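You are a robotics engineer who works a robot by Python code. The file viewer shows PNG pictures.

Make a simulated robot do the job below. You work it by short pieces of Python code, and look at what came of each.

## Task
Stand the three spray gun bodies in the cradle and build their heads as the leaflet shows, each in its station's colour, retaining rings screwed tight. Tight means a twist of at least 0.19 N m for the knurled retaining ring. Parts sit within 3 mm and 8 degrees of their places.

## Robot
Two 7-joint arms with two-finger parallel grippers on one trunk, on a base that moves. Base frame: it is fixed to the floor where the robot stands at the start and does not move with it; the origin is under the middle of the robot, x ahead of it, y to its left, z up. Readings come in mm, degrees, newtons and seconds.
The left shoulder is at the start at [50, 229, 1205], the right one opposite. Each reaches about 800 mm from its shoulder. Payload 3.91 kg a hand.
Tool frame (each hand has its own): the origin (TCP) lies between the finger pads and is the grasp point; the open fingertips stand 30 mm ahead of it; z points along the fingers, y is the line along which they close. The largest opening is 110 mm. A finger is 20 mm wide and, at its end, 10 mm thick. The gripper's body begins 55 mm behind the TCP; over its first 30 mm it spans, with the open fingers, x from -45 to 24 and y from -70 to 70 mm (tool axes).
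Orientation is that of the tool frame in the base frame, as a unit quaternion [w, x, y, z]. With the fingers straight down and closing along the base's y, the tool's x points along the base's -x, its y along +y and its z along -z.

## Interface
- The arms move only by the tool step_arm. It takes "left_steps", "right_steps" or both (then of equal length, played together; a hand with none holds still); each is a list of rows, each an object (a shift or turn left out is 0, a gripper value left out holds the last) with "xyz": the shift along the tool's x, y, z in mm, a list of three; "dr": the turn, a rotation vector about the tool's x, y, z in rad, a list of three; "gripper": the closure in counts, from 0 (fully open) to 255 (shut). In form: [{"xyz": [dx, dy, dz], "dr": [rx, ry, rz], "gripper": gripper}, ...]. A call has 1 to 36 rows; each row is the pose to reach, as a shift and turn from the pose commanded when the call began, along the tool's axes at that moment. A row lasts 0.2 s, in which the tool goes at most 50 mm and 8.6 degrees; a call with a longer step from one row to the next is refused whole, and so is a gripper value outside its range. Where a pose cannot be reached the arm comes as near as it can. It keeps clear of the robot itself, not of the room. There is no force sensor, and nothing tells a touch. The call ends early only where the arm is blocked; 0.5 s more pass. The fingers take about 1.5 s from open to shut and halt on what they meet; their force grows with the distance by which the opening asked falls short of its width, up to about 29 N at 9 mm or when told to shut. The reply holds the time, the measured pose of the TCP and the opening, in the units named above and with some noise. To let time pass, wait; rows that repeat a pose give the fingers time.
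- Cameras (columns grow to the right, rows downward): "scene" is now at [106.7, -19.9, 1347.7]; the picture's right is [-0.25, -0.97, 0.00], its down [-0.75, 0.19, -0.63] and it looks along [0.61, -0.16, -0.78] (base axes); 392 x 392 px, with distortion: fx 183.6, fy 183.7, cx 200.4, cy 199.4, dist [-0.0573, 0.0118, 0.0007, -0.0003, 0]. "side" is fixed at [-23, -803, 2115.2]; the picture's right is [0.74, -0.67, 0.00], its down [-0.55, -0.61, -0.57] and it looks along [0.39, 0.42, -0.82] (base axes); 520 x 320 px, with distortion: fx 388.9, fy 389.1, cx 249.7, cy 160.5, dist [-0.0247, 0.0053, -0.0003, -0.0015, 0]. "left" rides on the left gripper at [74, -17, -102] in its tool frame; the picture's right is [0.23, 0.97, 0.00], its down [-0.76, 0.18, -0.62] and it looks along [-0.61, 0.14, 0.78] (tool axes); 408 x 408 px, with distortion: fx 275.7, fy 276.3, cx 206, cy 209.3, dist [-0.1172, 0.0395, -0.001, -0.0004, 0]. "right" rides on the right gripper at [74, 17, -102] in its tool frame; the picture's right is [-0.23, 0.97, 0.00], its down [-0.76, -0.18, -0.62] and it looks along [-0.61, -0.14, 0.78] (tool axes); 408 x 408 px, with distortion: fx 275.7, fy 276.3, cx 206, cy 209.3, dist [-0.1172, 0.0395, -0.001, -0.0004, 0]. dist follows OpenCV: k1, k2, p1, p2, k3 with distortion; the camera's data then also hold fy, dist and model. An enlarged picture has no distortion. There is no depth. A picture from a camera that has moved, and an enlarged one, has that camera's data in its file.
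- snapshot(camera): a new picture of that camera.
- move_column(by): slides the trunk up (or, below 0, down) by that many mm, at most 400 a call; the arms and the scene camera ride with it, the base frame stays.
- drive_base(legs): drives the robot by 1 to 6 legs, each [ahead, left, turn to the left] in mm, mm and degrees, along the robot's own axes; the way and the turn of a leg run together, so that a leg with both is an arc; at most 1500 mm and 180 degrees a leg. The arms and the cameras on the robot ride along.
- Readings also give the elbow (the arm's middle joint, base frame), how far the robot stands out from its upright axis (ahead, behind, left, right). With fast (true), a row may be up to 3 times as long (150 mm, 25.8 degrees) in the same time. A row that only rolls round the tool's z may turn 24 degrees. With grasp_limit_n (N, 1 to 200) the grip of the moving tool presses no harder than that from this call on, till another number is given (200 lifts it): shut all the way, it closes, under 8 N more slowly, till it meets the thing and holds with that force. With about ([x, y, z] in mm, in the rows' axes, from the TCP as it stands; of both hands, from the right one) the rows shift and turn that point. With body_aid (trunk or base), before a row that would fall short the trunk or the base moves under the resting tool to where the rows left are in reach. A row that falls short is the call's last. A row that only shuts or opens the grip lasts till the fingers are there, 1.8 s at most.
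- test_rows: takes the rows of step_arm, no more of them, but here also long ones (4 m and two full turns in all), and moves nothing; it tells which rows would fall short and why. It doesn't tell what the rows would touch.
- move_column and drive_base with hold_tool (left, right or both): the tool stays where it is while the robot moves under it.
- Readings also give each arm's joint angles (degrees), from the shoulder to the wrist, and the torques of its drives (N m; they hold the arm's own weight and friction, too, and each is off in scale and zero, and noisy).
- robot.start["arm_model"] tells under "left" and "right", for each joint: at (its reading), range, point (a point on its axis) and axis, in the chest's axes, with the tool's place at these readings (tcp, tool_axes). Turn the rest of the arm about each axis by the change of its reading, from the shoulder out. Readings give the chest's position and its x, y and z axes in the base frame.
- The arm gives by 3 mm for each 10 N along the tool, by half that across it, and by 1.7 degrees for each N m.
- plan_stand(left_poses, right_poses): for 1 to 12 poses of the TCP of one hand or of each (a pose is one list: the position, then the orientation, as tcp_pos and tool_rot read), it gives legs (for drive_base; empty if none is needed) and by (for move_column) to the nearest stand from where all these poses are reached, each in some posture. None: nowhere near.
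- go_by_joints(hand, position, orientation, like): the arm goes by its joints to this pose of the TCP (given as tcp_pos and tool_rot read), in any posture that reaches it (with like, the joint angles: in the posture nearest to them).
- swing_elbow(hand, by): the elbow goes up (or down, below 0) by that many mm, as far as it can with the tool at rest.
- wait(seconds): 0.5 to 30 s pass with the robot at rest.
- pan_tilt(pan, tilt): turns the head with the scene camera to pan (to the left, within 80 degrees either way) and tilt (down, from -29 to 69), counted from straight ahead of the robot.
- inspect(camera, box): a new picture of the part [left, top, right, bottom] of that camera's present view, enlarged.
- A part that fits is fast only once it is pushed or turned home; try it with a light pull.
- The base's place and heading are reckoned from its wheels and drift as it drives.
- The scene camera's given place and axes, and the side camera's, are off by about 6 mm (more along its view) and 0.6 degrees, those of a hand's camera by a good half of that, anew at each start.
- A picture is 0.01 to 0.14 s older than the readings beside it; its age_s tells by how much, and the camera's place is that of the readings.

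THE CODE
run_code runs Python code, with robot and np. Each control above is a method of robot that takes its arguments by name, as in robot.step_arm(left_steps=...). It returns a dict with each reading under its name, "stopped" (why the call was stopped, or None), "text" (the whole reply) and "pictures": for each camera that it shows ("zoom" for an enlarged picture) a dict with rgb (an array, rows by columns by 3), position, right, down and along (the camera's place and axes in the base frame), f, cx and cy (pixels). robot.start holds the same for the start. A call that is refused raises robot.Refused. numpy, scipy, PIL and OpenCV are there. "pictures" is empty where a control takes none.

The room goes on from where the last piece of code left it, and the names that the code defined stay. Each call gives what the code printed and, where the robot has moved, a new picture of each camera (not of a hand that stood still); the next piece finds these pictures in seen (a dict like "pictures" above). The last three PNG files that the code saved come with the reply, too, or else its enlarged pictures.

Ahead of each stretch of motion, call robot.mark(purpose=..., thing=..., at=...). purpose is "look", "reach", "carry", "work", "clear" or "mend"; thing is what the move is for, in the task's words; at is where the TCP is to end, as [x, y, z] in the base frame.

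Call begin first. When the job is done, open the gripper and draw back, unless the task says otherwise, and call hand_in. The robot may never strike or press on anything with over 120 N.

Request:
begin()

```text
The code runs in /workdir/runs/start0.
time: 0.0
left_tcp_pos: [477.7, -18.0, 1121.8]
left_tool_rot: [0.0, 0.0, 1.0, 0.0]
left_width: 109.9
left_joint angles: [107.1, 8.2, -94.4, 76.4, -73.1, 92.1, -112.1]
left_joint torques: [18.57, 3.53, 5.17, -0.11, 0.11, 0.02, 0.32]
left_elbow: [348.2, 249.2, 1295.3]
right_tcp_pos: [256.6, -327.4, 1225.6]
right_tool_rot: [0.001, 0.0, 1.0, 0.0]
right_width: 110.0
right_joint angles: [19.2, 117.5, 15.1, 126.2, -47.2, 100.1, -140.9]
right_joint torques: [2.8, 8.57, 3.62, -3.62, 0.07, -0.02, 0.04]
right_elbow: [18.6, -499.7, 1351.0]
trunk travel left (down, up): [-425.0, 78.0]
robot x, y, heading: [-2.9, -1.5, -0.1]
stands out: [522.0, 295.0, 314.0, 576.0]
chest position: [0.1, -0.3, 1205.8]
chest axes: [[1.0, 0.0, 0.0], [0.0, 1.0, 0.0], [0.0, 0.0, 1.0]]
head pan, tilt: [-14.4, 50.8]
at 0 s; pictures: scene, right, left, side
```

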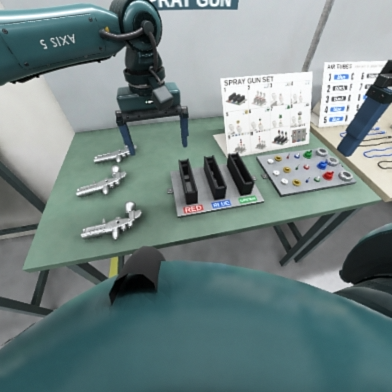

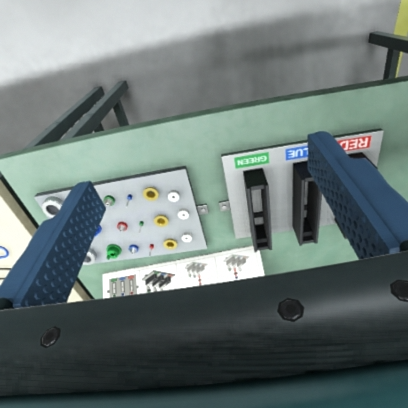

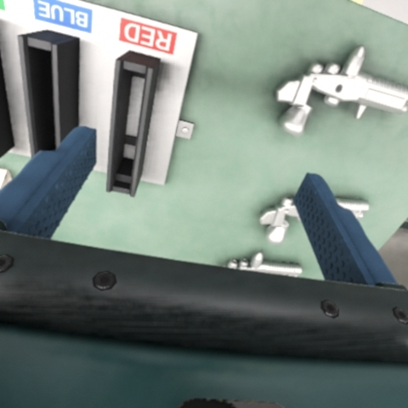

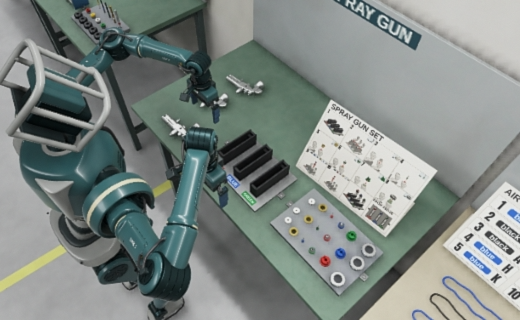

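```python
import numpy as np, cv2
from PIL import Image
print(robot.start.keys())
for k,v in robot.start['pictures'].items():
    print(k,{a:(b if a!='rgb' else b.shape) for a,b in v.items()})
print(robot.start['arm_model'])
r=robot.inspect(camera='scene',box=[215,65,320,170])
print(r['text'])
print({a:(b if a!='rgb' else b.shape) for a,b in r['pictures']['zoom'].items()})
r=robot.inspect(camera='side',box=[290,95,440,245])
```

```text
dict_keys(['stopped', 'text', 'time', 'left_tcp_pos', 'left_tool_rot', 'left_width', 'left_joint angles', 'left_joint torques', 'left_elbow', 'right_tcp_pos', 'right_tool_rot', 'right_width', 'right_joint angles', 'right_joint torques', 'right_elbow', 'trunk travel left (down, up)', 'robot x, y, heading', 'stands out', 'chest position', 'chest axes', 'head pan, tilt', 'pictures', 'arm_model'])
scene {'position': array([ 106.7,  -19.9, 1347.7]), 'right': array([-0.2495, -0.9684,  0.    ]), 'down': array([-0.7509,  0.1935, -0.6314]), 'along': array([ 0.6115, -0.1576, -0.7754]), 'f': 183.6, 'cx': 200.4, 'cy': 199.4, 'fy': 183.7, 'dist': array([-0.0573,  0.0118,  0.0007, -0.0003,  0.    ]), 'model': 'radial', 'age_s': 0.017, 'rgb': (392, 392, 3)}
right {'position': array([ 181.2, -310.8, 1327.7]), 'right': array([0.2271, 0.9739, 0.0016]), 'down': array([ 0.7609, -0.1784,  0.6238]), 'along': array([ 0.6079, -0.1404, -0.7816]), 'f': 275.7, 'cx': 206.0, 'cy': 209.3, 'fy': 276.3, 'dist': array([-0.1172,  0.0395, -0.001 , -0.0004,  0.    ]), 'model': 'radial', 'age_s': 0.028, 'rgb': (408, 408, 3)}
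left {'position': array([ 403.2,  -35.9, 1223.9]), 'right': array([-2.270e-01,  9.739e-01, -8.000e-04]), 'down': array([0.7609, 0.1778, 0.624 ]), 'along': array([ 0.6078,  0.141 , -0.7815]), 'f': 275.7, 'cx': 206.0, 'cy': 209.3, 'fy': 276.3, 'dist': array([-0.1172,  0.0395, -0.001 , -0.0004,  0.    ]), 'model': 'radial', 'age_s': 0.03, 'rgb': (408, 408, 3)}
side {'position': array([ -23. , -803. , 2115.2]), 'right': array([ 0.7403, -0.6723,  0.    ]), 'down': array([-0.5511, -0.6069, -0.5727]), 'along': array([ 0.385 ,  0.424 , -0.8197]), 'f': 388.9, 'cx': 249.7, 'cy': 160.5, 'fy': 389.1, 'dist': array([-0.0247,  0.0053, -0.0003, -0.0015,  0.    ]), 'model': 'radial', 'age_s': 0.059, 'rgb': (320, 520, 3)}
{'left': {'at': [107.05, 8.17, -94.45, 76.41, -73.14, 92.09, -112.07], 'range': [[-66.0, 170.0], [-23.0, 147.0], [-147.0, 147.0], [2.0, 144.0], [-164.0, 164.0], [-115.0, 115.0], [-172.0, 172.0]], 'point': [[50.0, 164.6, 0.0], [50.0, 229.0, 0.0], [138.0, 242.2, 27.0], [346.5, 253.3, 89.3], [400.3, 171.8, 98.6], [477.0, -17.0, 106.1], [477.0, -17.0, 51.1]], 'axis': [[0.0, -1.0, 0.0], [-0.2933, 0.0, 0.956], [-0.9463, -0.1421, -0.2903], [0.2818, 0.0768, -0.9564], [-0.3761, 0.9258, -0.0365], [0.9265, 0.3764, 0.0], [0.0, 0.0001, 1.0]], 'slides': [False, False, False, False, False, False, False], 'tcp': [477.0, -17.0, -83.9], 'tool_axes': [[-1.0, -0.0006, 0.0], [-0.0006, 1.0, -0.0001], [0.0, -0.0001, -1.0]]}, 'right': {'at': [19.22, 117.51, 15.12, 126.16, -47.23, 100.09, -140.93], 'range': [[-66.0, 170.0], [-23.0, 147.0], [-147.0, 147.0], [2.0, 144.0], [-164.0, 164.0], [-115.0, 115.0], [-172.0, 172.0]], 'point': [[50.0, -164.6, 0.0], [50.0, -229.0, 0.0], [35.9, -311.5, 40.6], [19.6, -501.5, 145.9], [100.4, -454.9, 176.2], [256.3, -328.3, 212.0], [256.3, -328.2, 157.0]], 'axis':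 [[0.0, -1.0, 0.0], [-0.9443, 0.0, -0.3291], [-0.152, -0.8869, 0.4362], [-0.5281, 0.4459, 0.7227], [0.7642, 0.6206, 0.1755], [-0.6304, 0.7763, 0.0], [0.0002, 0.0002, -1.0]], 'slides': [False, False, False, False, False, False, False], 'tcp': [256.3, -328.2, 22.0], 'tool_axes': [[-1.0, -0.0001, -0.0002], [-0.0001, 1.0, 0.0002], [0.0002, 0.0002, -1.0]]}}
3.50 times; it has an f, cx and cy of its own
{'position': array([ 106.7,  -19.9, 1347.7]), 'right': array([-0.2495, -0.9684,  0.    ]), 'down': array([-0.7509,  0.1935, -0.6314]), 'along': array([ 0.6115, -0.1576, -0.7754]), 'f': 642.6, 'cx': -50.1, 'cy': 494.9, 'age_s': 0.017, 'rgb': (392, 392, 3)}
at 0 s; pictures: 002_zoom.png, 003_zoom.png
```

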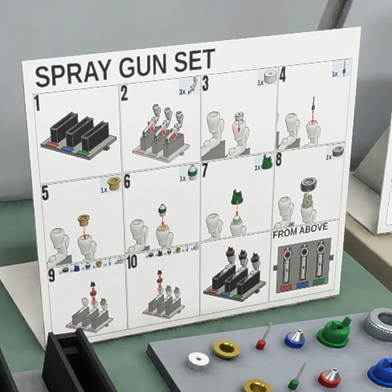

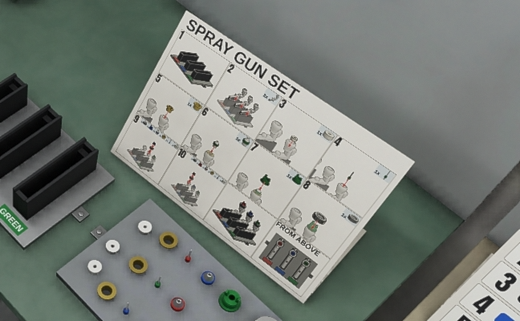

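```python
def zoom(cam,box):
    r=robot.inspect(camera=cam,box=[int(b) for b in box])
    return r['pictures']['zoom']
def save(name,img,s=1):
    im=Image.fromarray(np.ascontiguousarray(img).astype(np.uint8))
    if s!=1: im=im.resize((int(im.width*s),int(im.height*s)),Image.BICUBIC)
    im.save(name)
a=zoom('scene',[220,80,270,130]); b=zoom('scene',[265,75,315,125]); c=zoom('scene',[222,112,272,162]); d=zoom('scene',[265,108,315,158])
print(a['f'])
save('a.png',np.vstack([np.hstack([a['rgb'],b['rgb']]),np.hstack([c['rgb'],d['rgb']])]),1.6)
```

```text
1351.8
at 0 s; pictures: a.png
```

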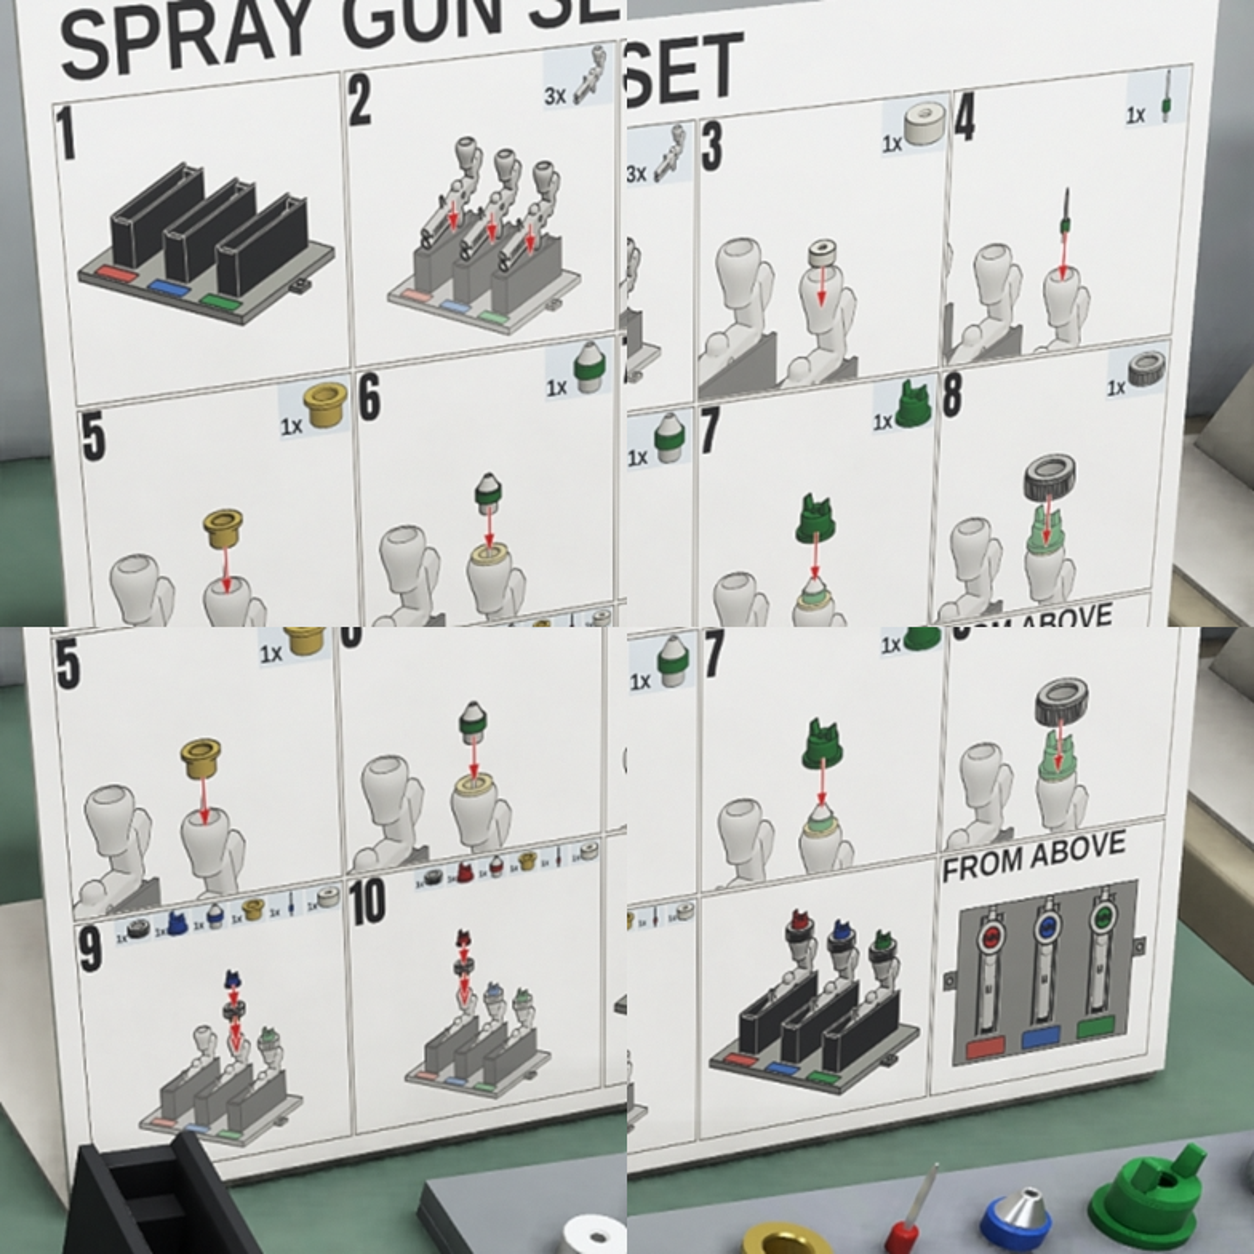

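```python
a=zoom('scene',[255,140,315,200]); b=zoom('scene',[300,135,360,195]); c=zoom('scene',[165,145,265,220]); d=zoom('scene',[70,140,150,245])
save('a.png',np.hstack([a['rgb'],b['rgb']]),2)
save('b.png',np.hstack([c['rgb'],d['rgb']]),2)
a=zoom('side',[268,185,388,298])
save('c.png',a['rgb'],2.5)
```

```text
at 0 s; pictures: a.png, b.png, c.png
```

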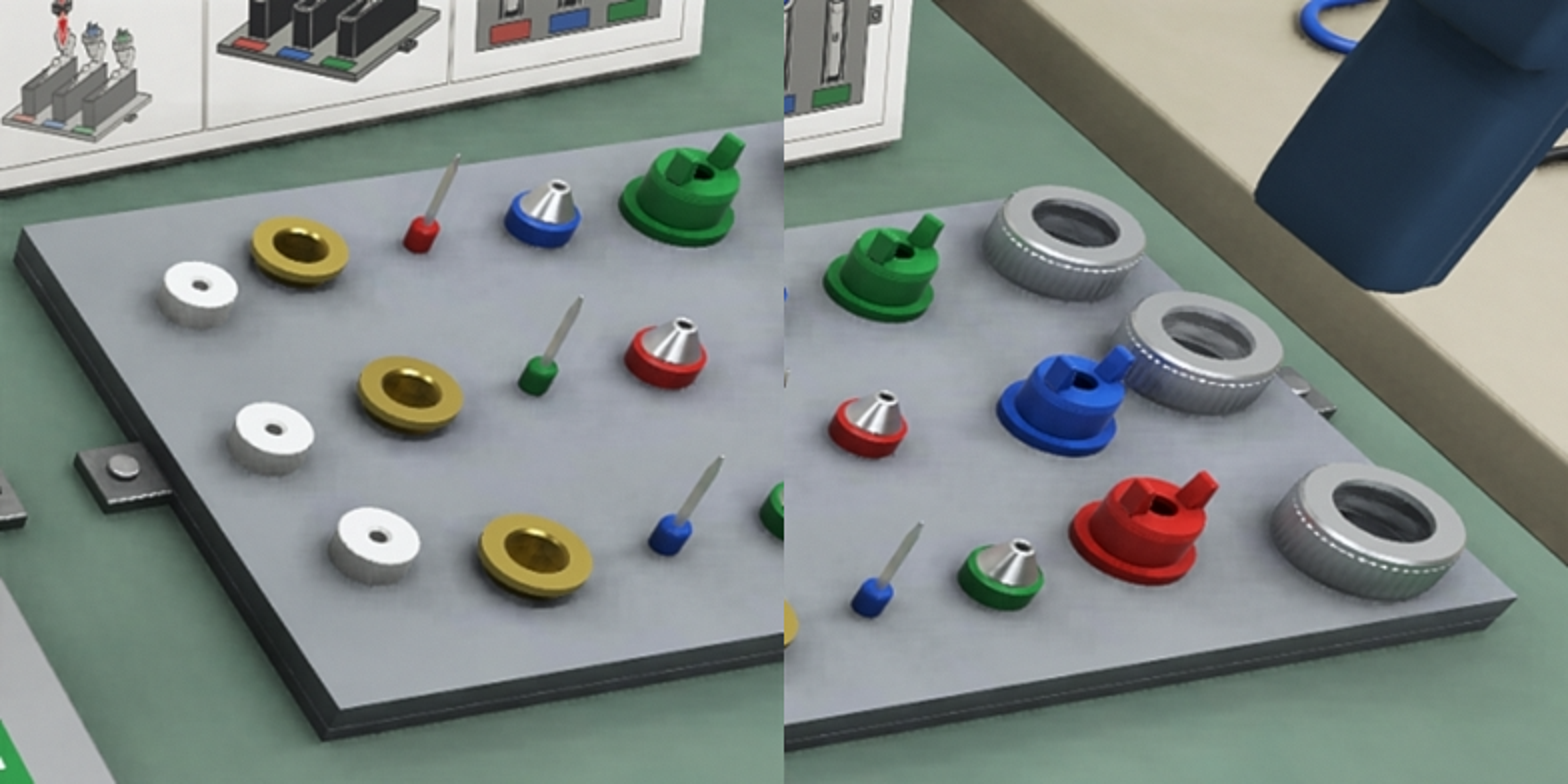

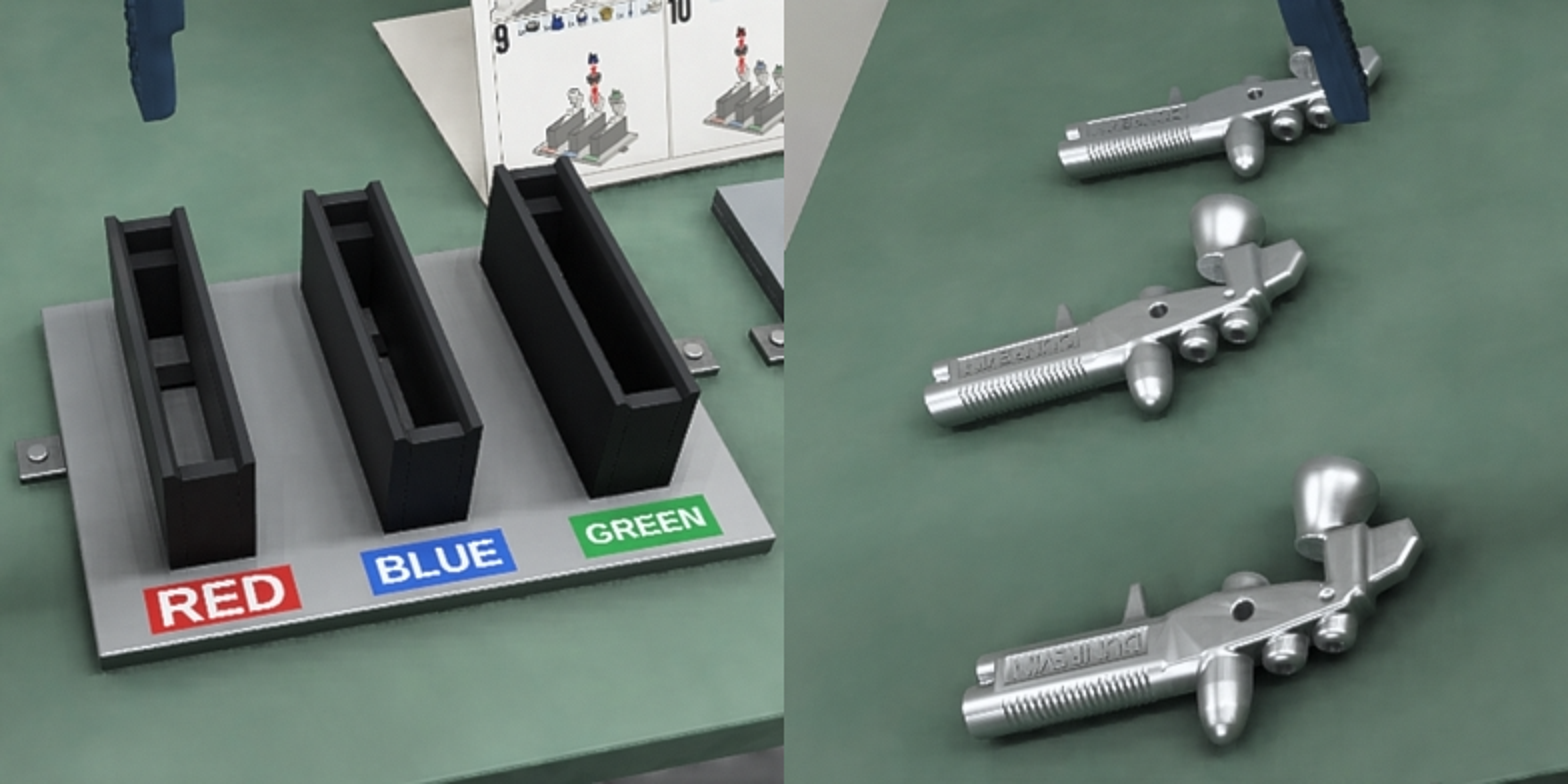

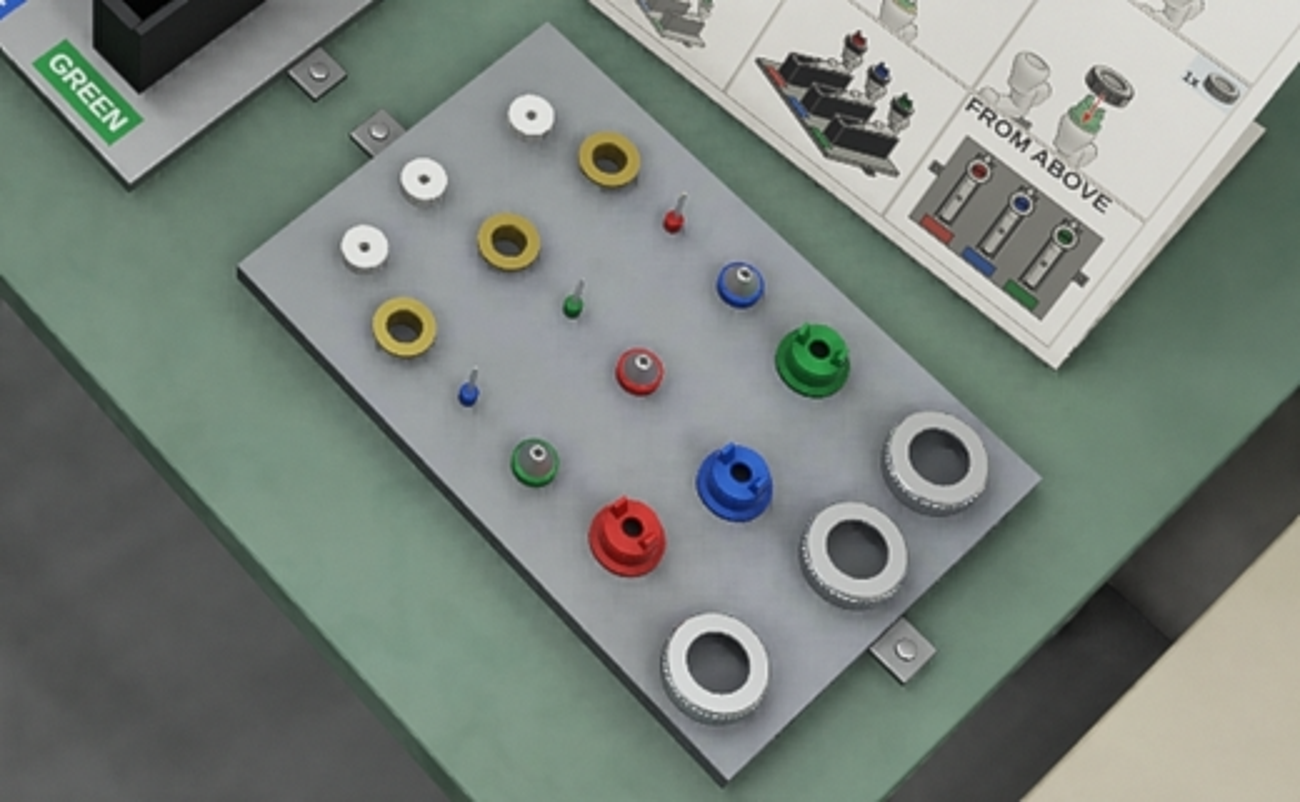

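```python
def ray(c,u,v):
    fy=c.get('fy',c['f'])
    x=(u-c['cx'])/c['f']; y=(v-c['cy'])/fy
    if 'dist' in c and c['dist'] is not None:
        K=np.array([[c['f'],0,c['cx']],[0,fy,c['cy']],[0,0,1]])
        p=cv2.undistortPoints(np.array([[[u,v]]],float),K,np.array(c['dist'],float))[0,0]; x,y=p
    d=c['right']*x+c['down']*y+c['along']
    return d/np.linalg.norm(d)
def proj(c,P):
    P=np.atleast_2d(np.array(P,float))-c['position']
    z=P@c['along']; x=P@c['right']/z; y=P@c['down']/z
    if 'dist' in c and c['dist'] is not None:
        k1,k2,p1,p2,k3=c['dist']; r2=x*x+y*y; s=1+k1*r2+k2*r2**2+k3*r2**3
        x,y=x*s+2*p1*x*y+p2*(r2+2*x*x), y*s+p1*(r2+2*y*y)+2*p2*x*y
    return np.stack([c['cx']+c['f']*x,c['cy']+c.get('fy',c['f'])*y],-1)
def onz(c,u,v,z):
    d=ray(c,u,v); return c['position']+d*(z-c['position'][2])/d[2]
def tri(obs):
    A=np.zeros((3,3));b=np.zeros(3)
    for c,u,v in obs:
        d=ray(c,u,v);M=np.eye(3)-np.outer(d,d);A+=M;b+=M@c['position']
    P=np.linalg.solve(A,b)
    return P,[float(np.linalg.norm(np.cross(P-c['position'],ray(c,u,v)))) for c,u,v in obs]
def mosaic(cam,box,n=None,tile=66):
    """sharp enlarged picture of a big box, stitched from several zooms into one pinhole picture"""
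    l,t,r,b=box
    zs=[]
    W={'scene':(392,392),'side':(520,320),'left':(408,408),'right':(408,408)}[cam]
    tw,th=W[0]/6,W[1]/6
    nx=max(1,int(np.ceil((r-l)/(tw*0.9)))); ny=max(1,int(np.ceil((b-t)/(th*0.9))))
    for i in range(nx):
        for j in range(ny):
            cx=l+(i+.5)*(r-l)/nx; cy=t+(j+.5)*(b-t)/ny
            bx=[max(0,cx-tw/2),max(0,cy-th/2),min(W[0],cx+tw/2),min(W[1],cy+th/2)]
            zs.append(zoom(cam,np.round(bx)))
    f=6*{'scene':183.6,'side':388.9,'left':275.7,'right':275.7}[cam]
    xs=[];ys=[]
    for z in zs:
        h,w=z['rgb'].shape[:2]
        xs+=[(0-z['cx'])/z['f'],(w-1-z['cx'])/z['f']]; ys+=[(0-z['cy'])/z['f'],(h-1-z['cy'])/z['f']]
    x0,x1,y0,y1=min(xs),max(xs),min(ys),max(ys)
    w=int((x1-x0)*f);h=int((y1-y0)*f)
    acc=np.zeros((h,w,3),np.float32);wt=np.zeros((h,w),np.float32)
    for z in zs:
        s=f/z['f']
        M=np.array([[s,0,-z['cx']*s-x0*f],[0,s,-z['cy']*s-y0*f]])
        hh,ww=z['rgb'].shape[:2]
        m=np.outer(np.minimum(np.arange(hh),np.arange(hh)[::-1]).clip(0,12),np.minimum(np.arange(ww),np.arange(ww)[::-1]).clip(0,12)).astype(np.float32)
        m=cv2.warpAffine(m,M,(w,h))
        acc+=cv2.warpAffine(z['rgb'].astype(np.float32),M,(w,h),flags=cv2.INTER_CUBIC,borderMode=cv2.BORDER_REPLICATE)*m[...,None];wt+=m
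    img=(acc/np.maximum(wt,1e-6)[...,None]).clip(0,255).astype(np.uint8)
    c={k:zs[0][k] for k in ['position','right','down','along']}
    c.update(f=f,cx=-x0*f,cy=-y0*f,rgb=img,cam=cam)
    return c
M={}
M['L0gun']=mosaic('left',[265,35,408,145])
M['L0cr']=mosaic('left',[0,0,205,205])
M['S0gun']=mosaic('side',[155,65,275,145])
save('a.png',M['L0gun']['rgb'],1.3);save('b.png',M['L0cr']['rgb']);save('c.png',M['S0gun']['rgb'],1.5)
for k in M: print(k,M[k]['rgb'].shape)
```

```text
L0gun (834, 1053, 3)
L0cr (1399, 1411, 3)
S0gun (564, 886, 3)
at 0 s; pictures: a.png, b.png, c.png
```

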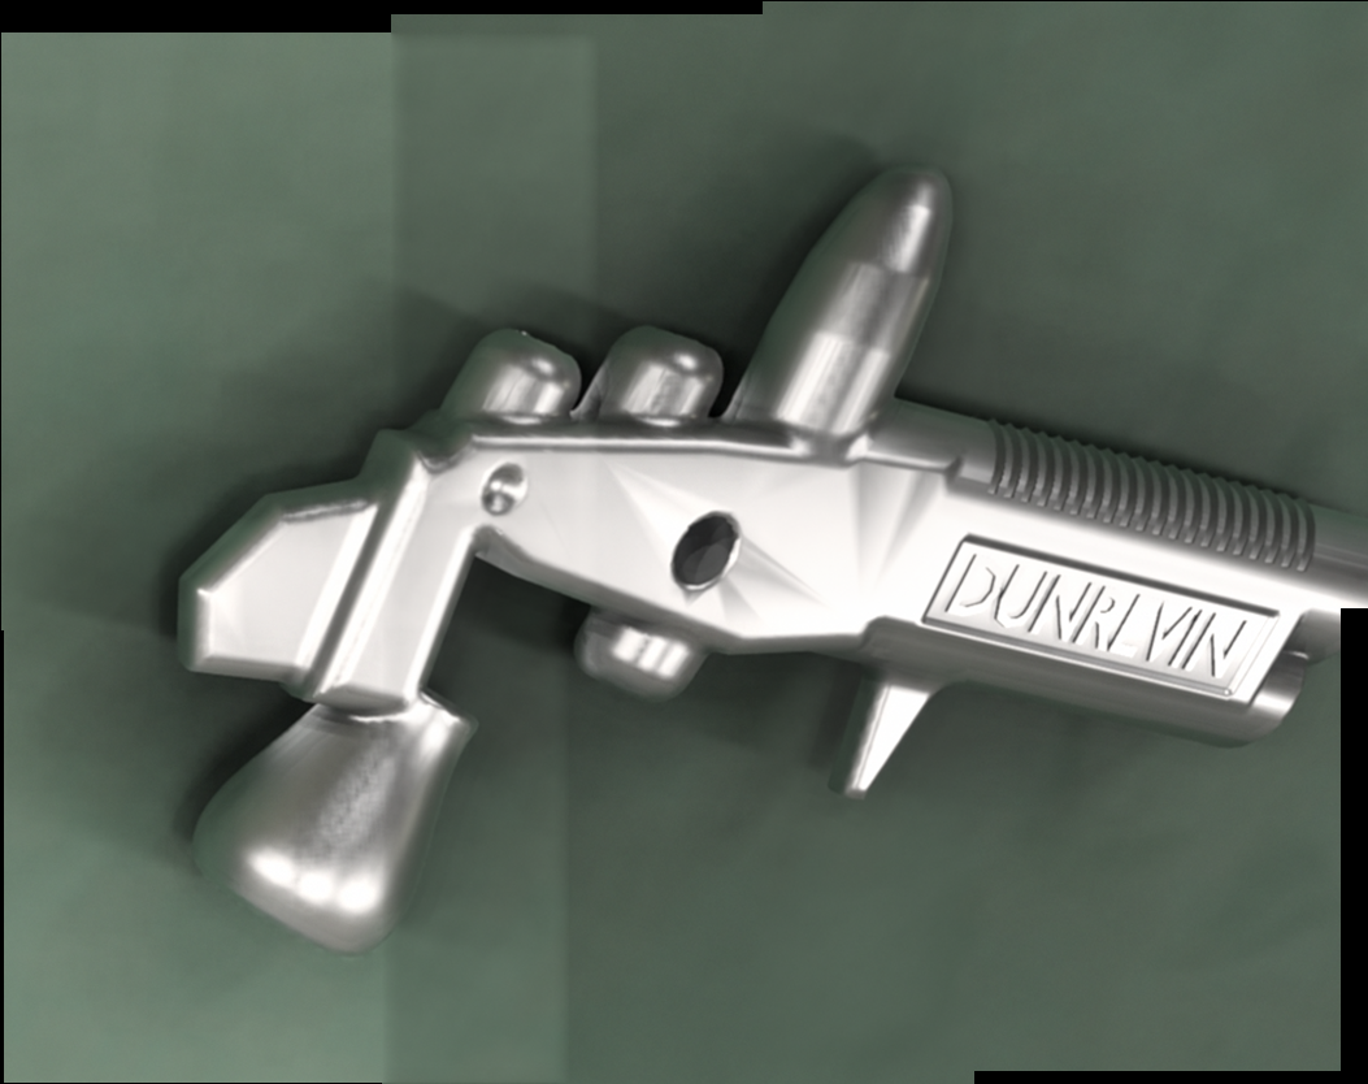

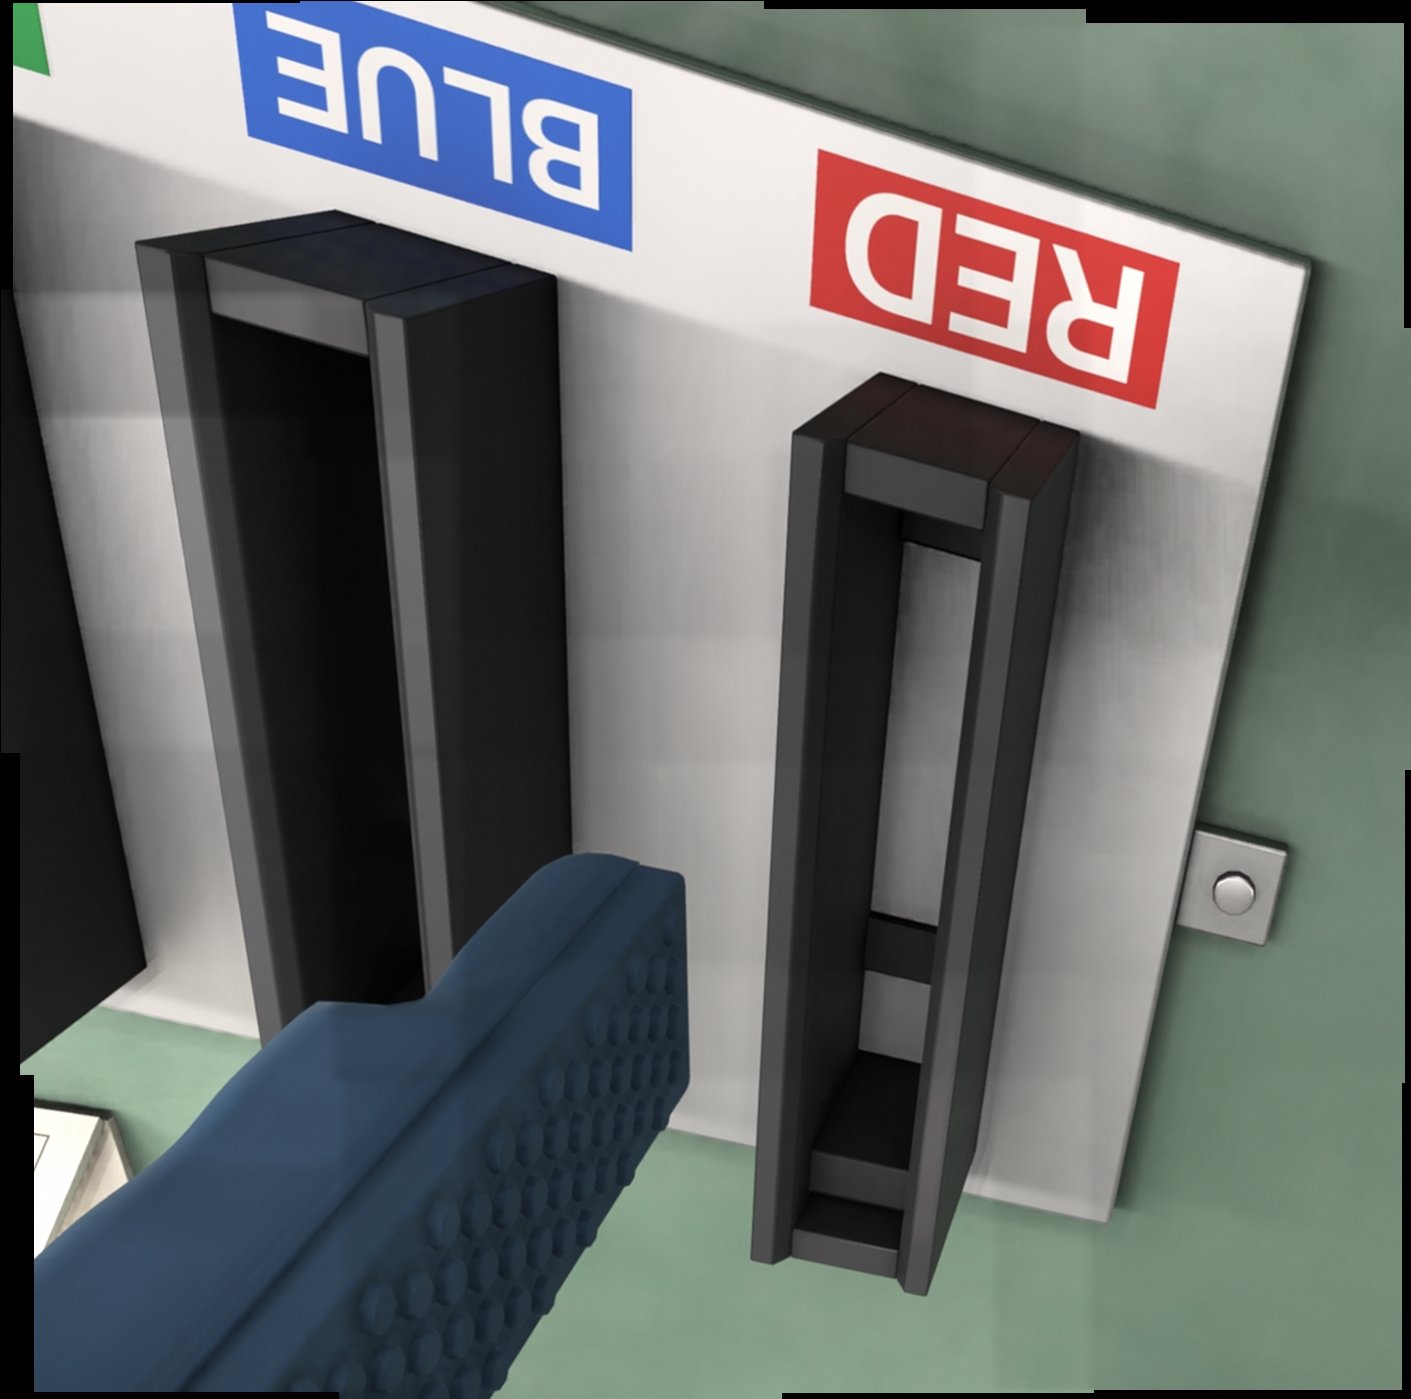

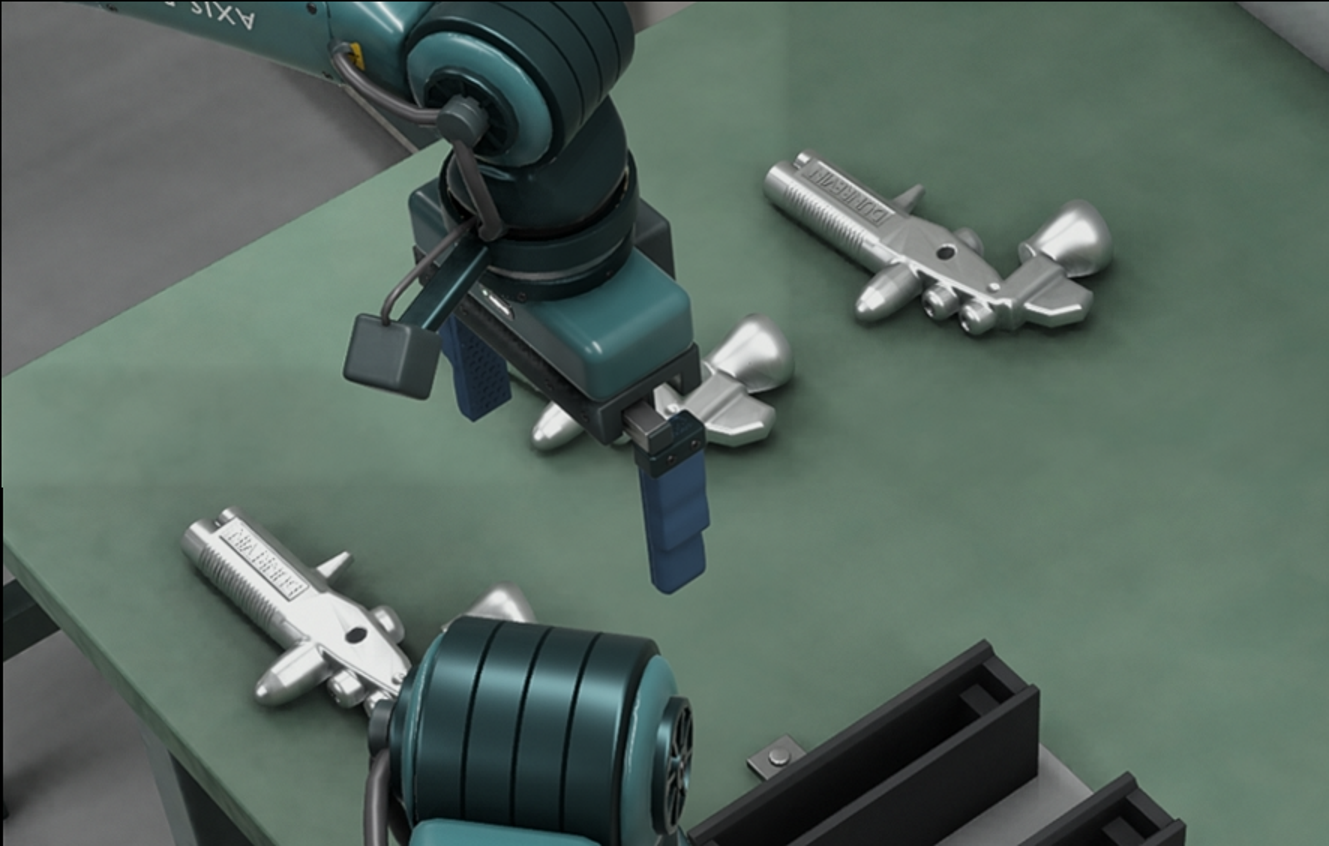

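```python
M['C0cr']=mosaic('scene',[160,140,275,222])
M['S0cr']=mosaic('side',[205,120,305,215])
M['R0cr']=mosaic('right',[190,120,395,255])
save('a.png',M['C0cr']['rgb'],2);save('b.png',M['S0cr']['rgb'],2);save('c.png',M['R0cr']['rgb'],1)
for k in M: print(k,M[k]['rgb'].shape)
```

```text
L0gun (834, 1053, 3)
L0cr (1399, 1411, 3)
S0gun (564, 886, 3)
C0cr (647, 750, 3)
S0cr (606, 816, 3)
R0cr (1035, 1410, 3)
at 0 s; pictures: a.png, b.png, c.png
```

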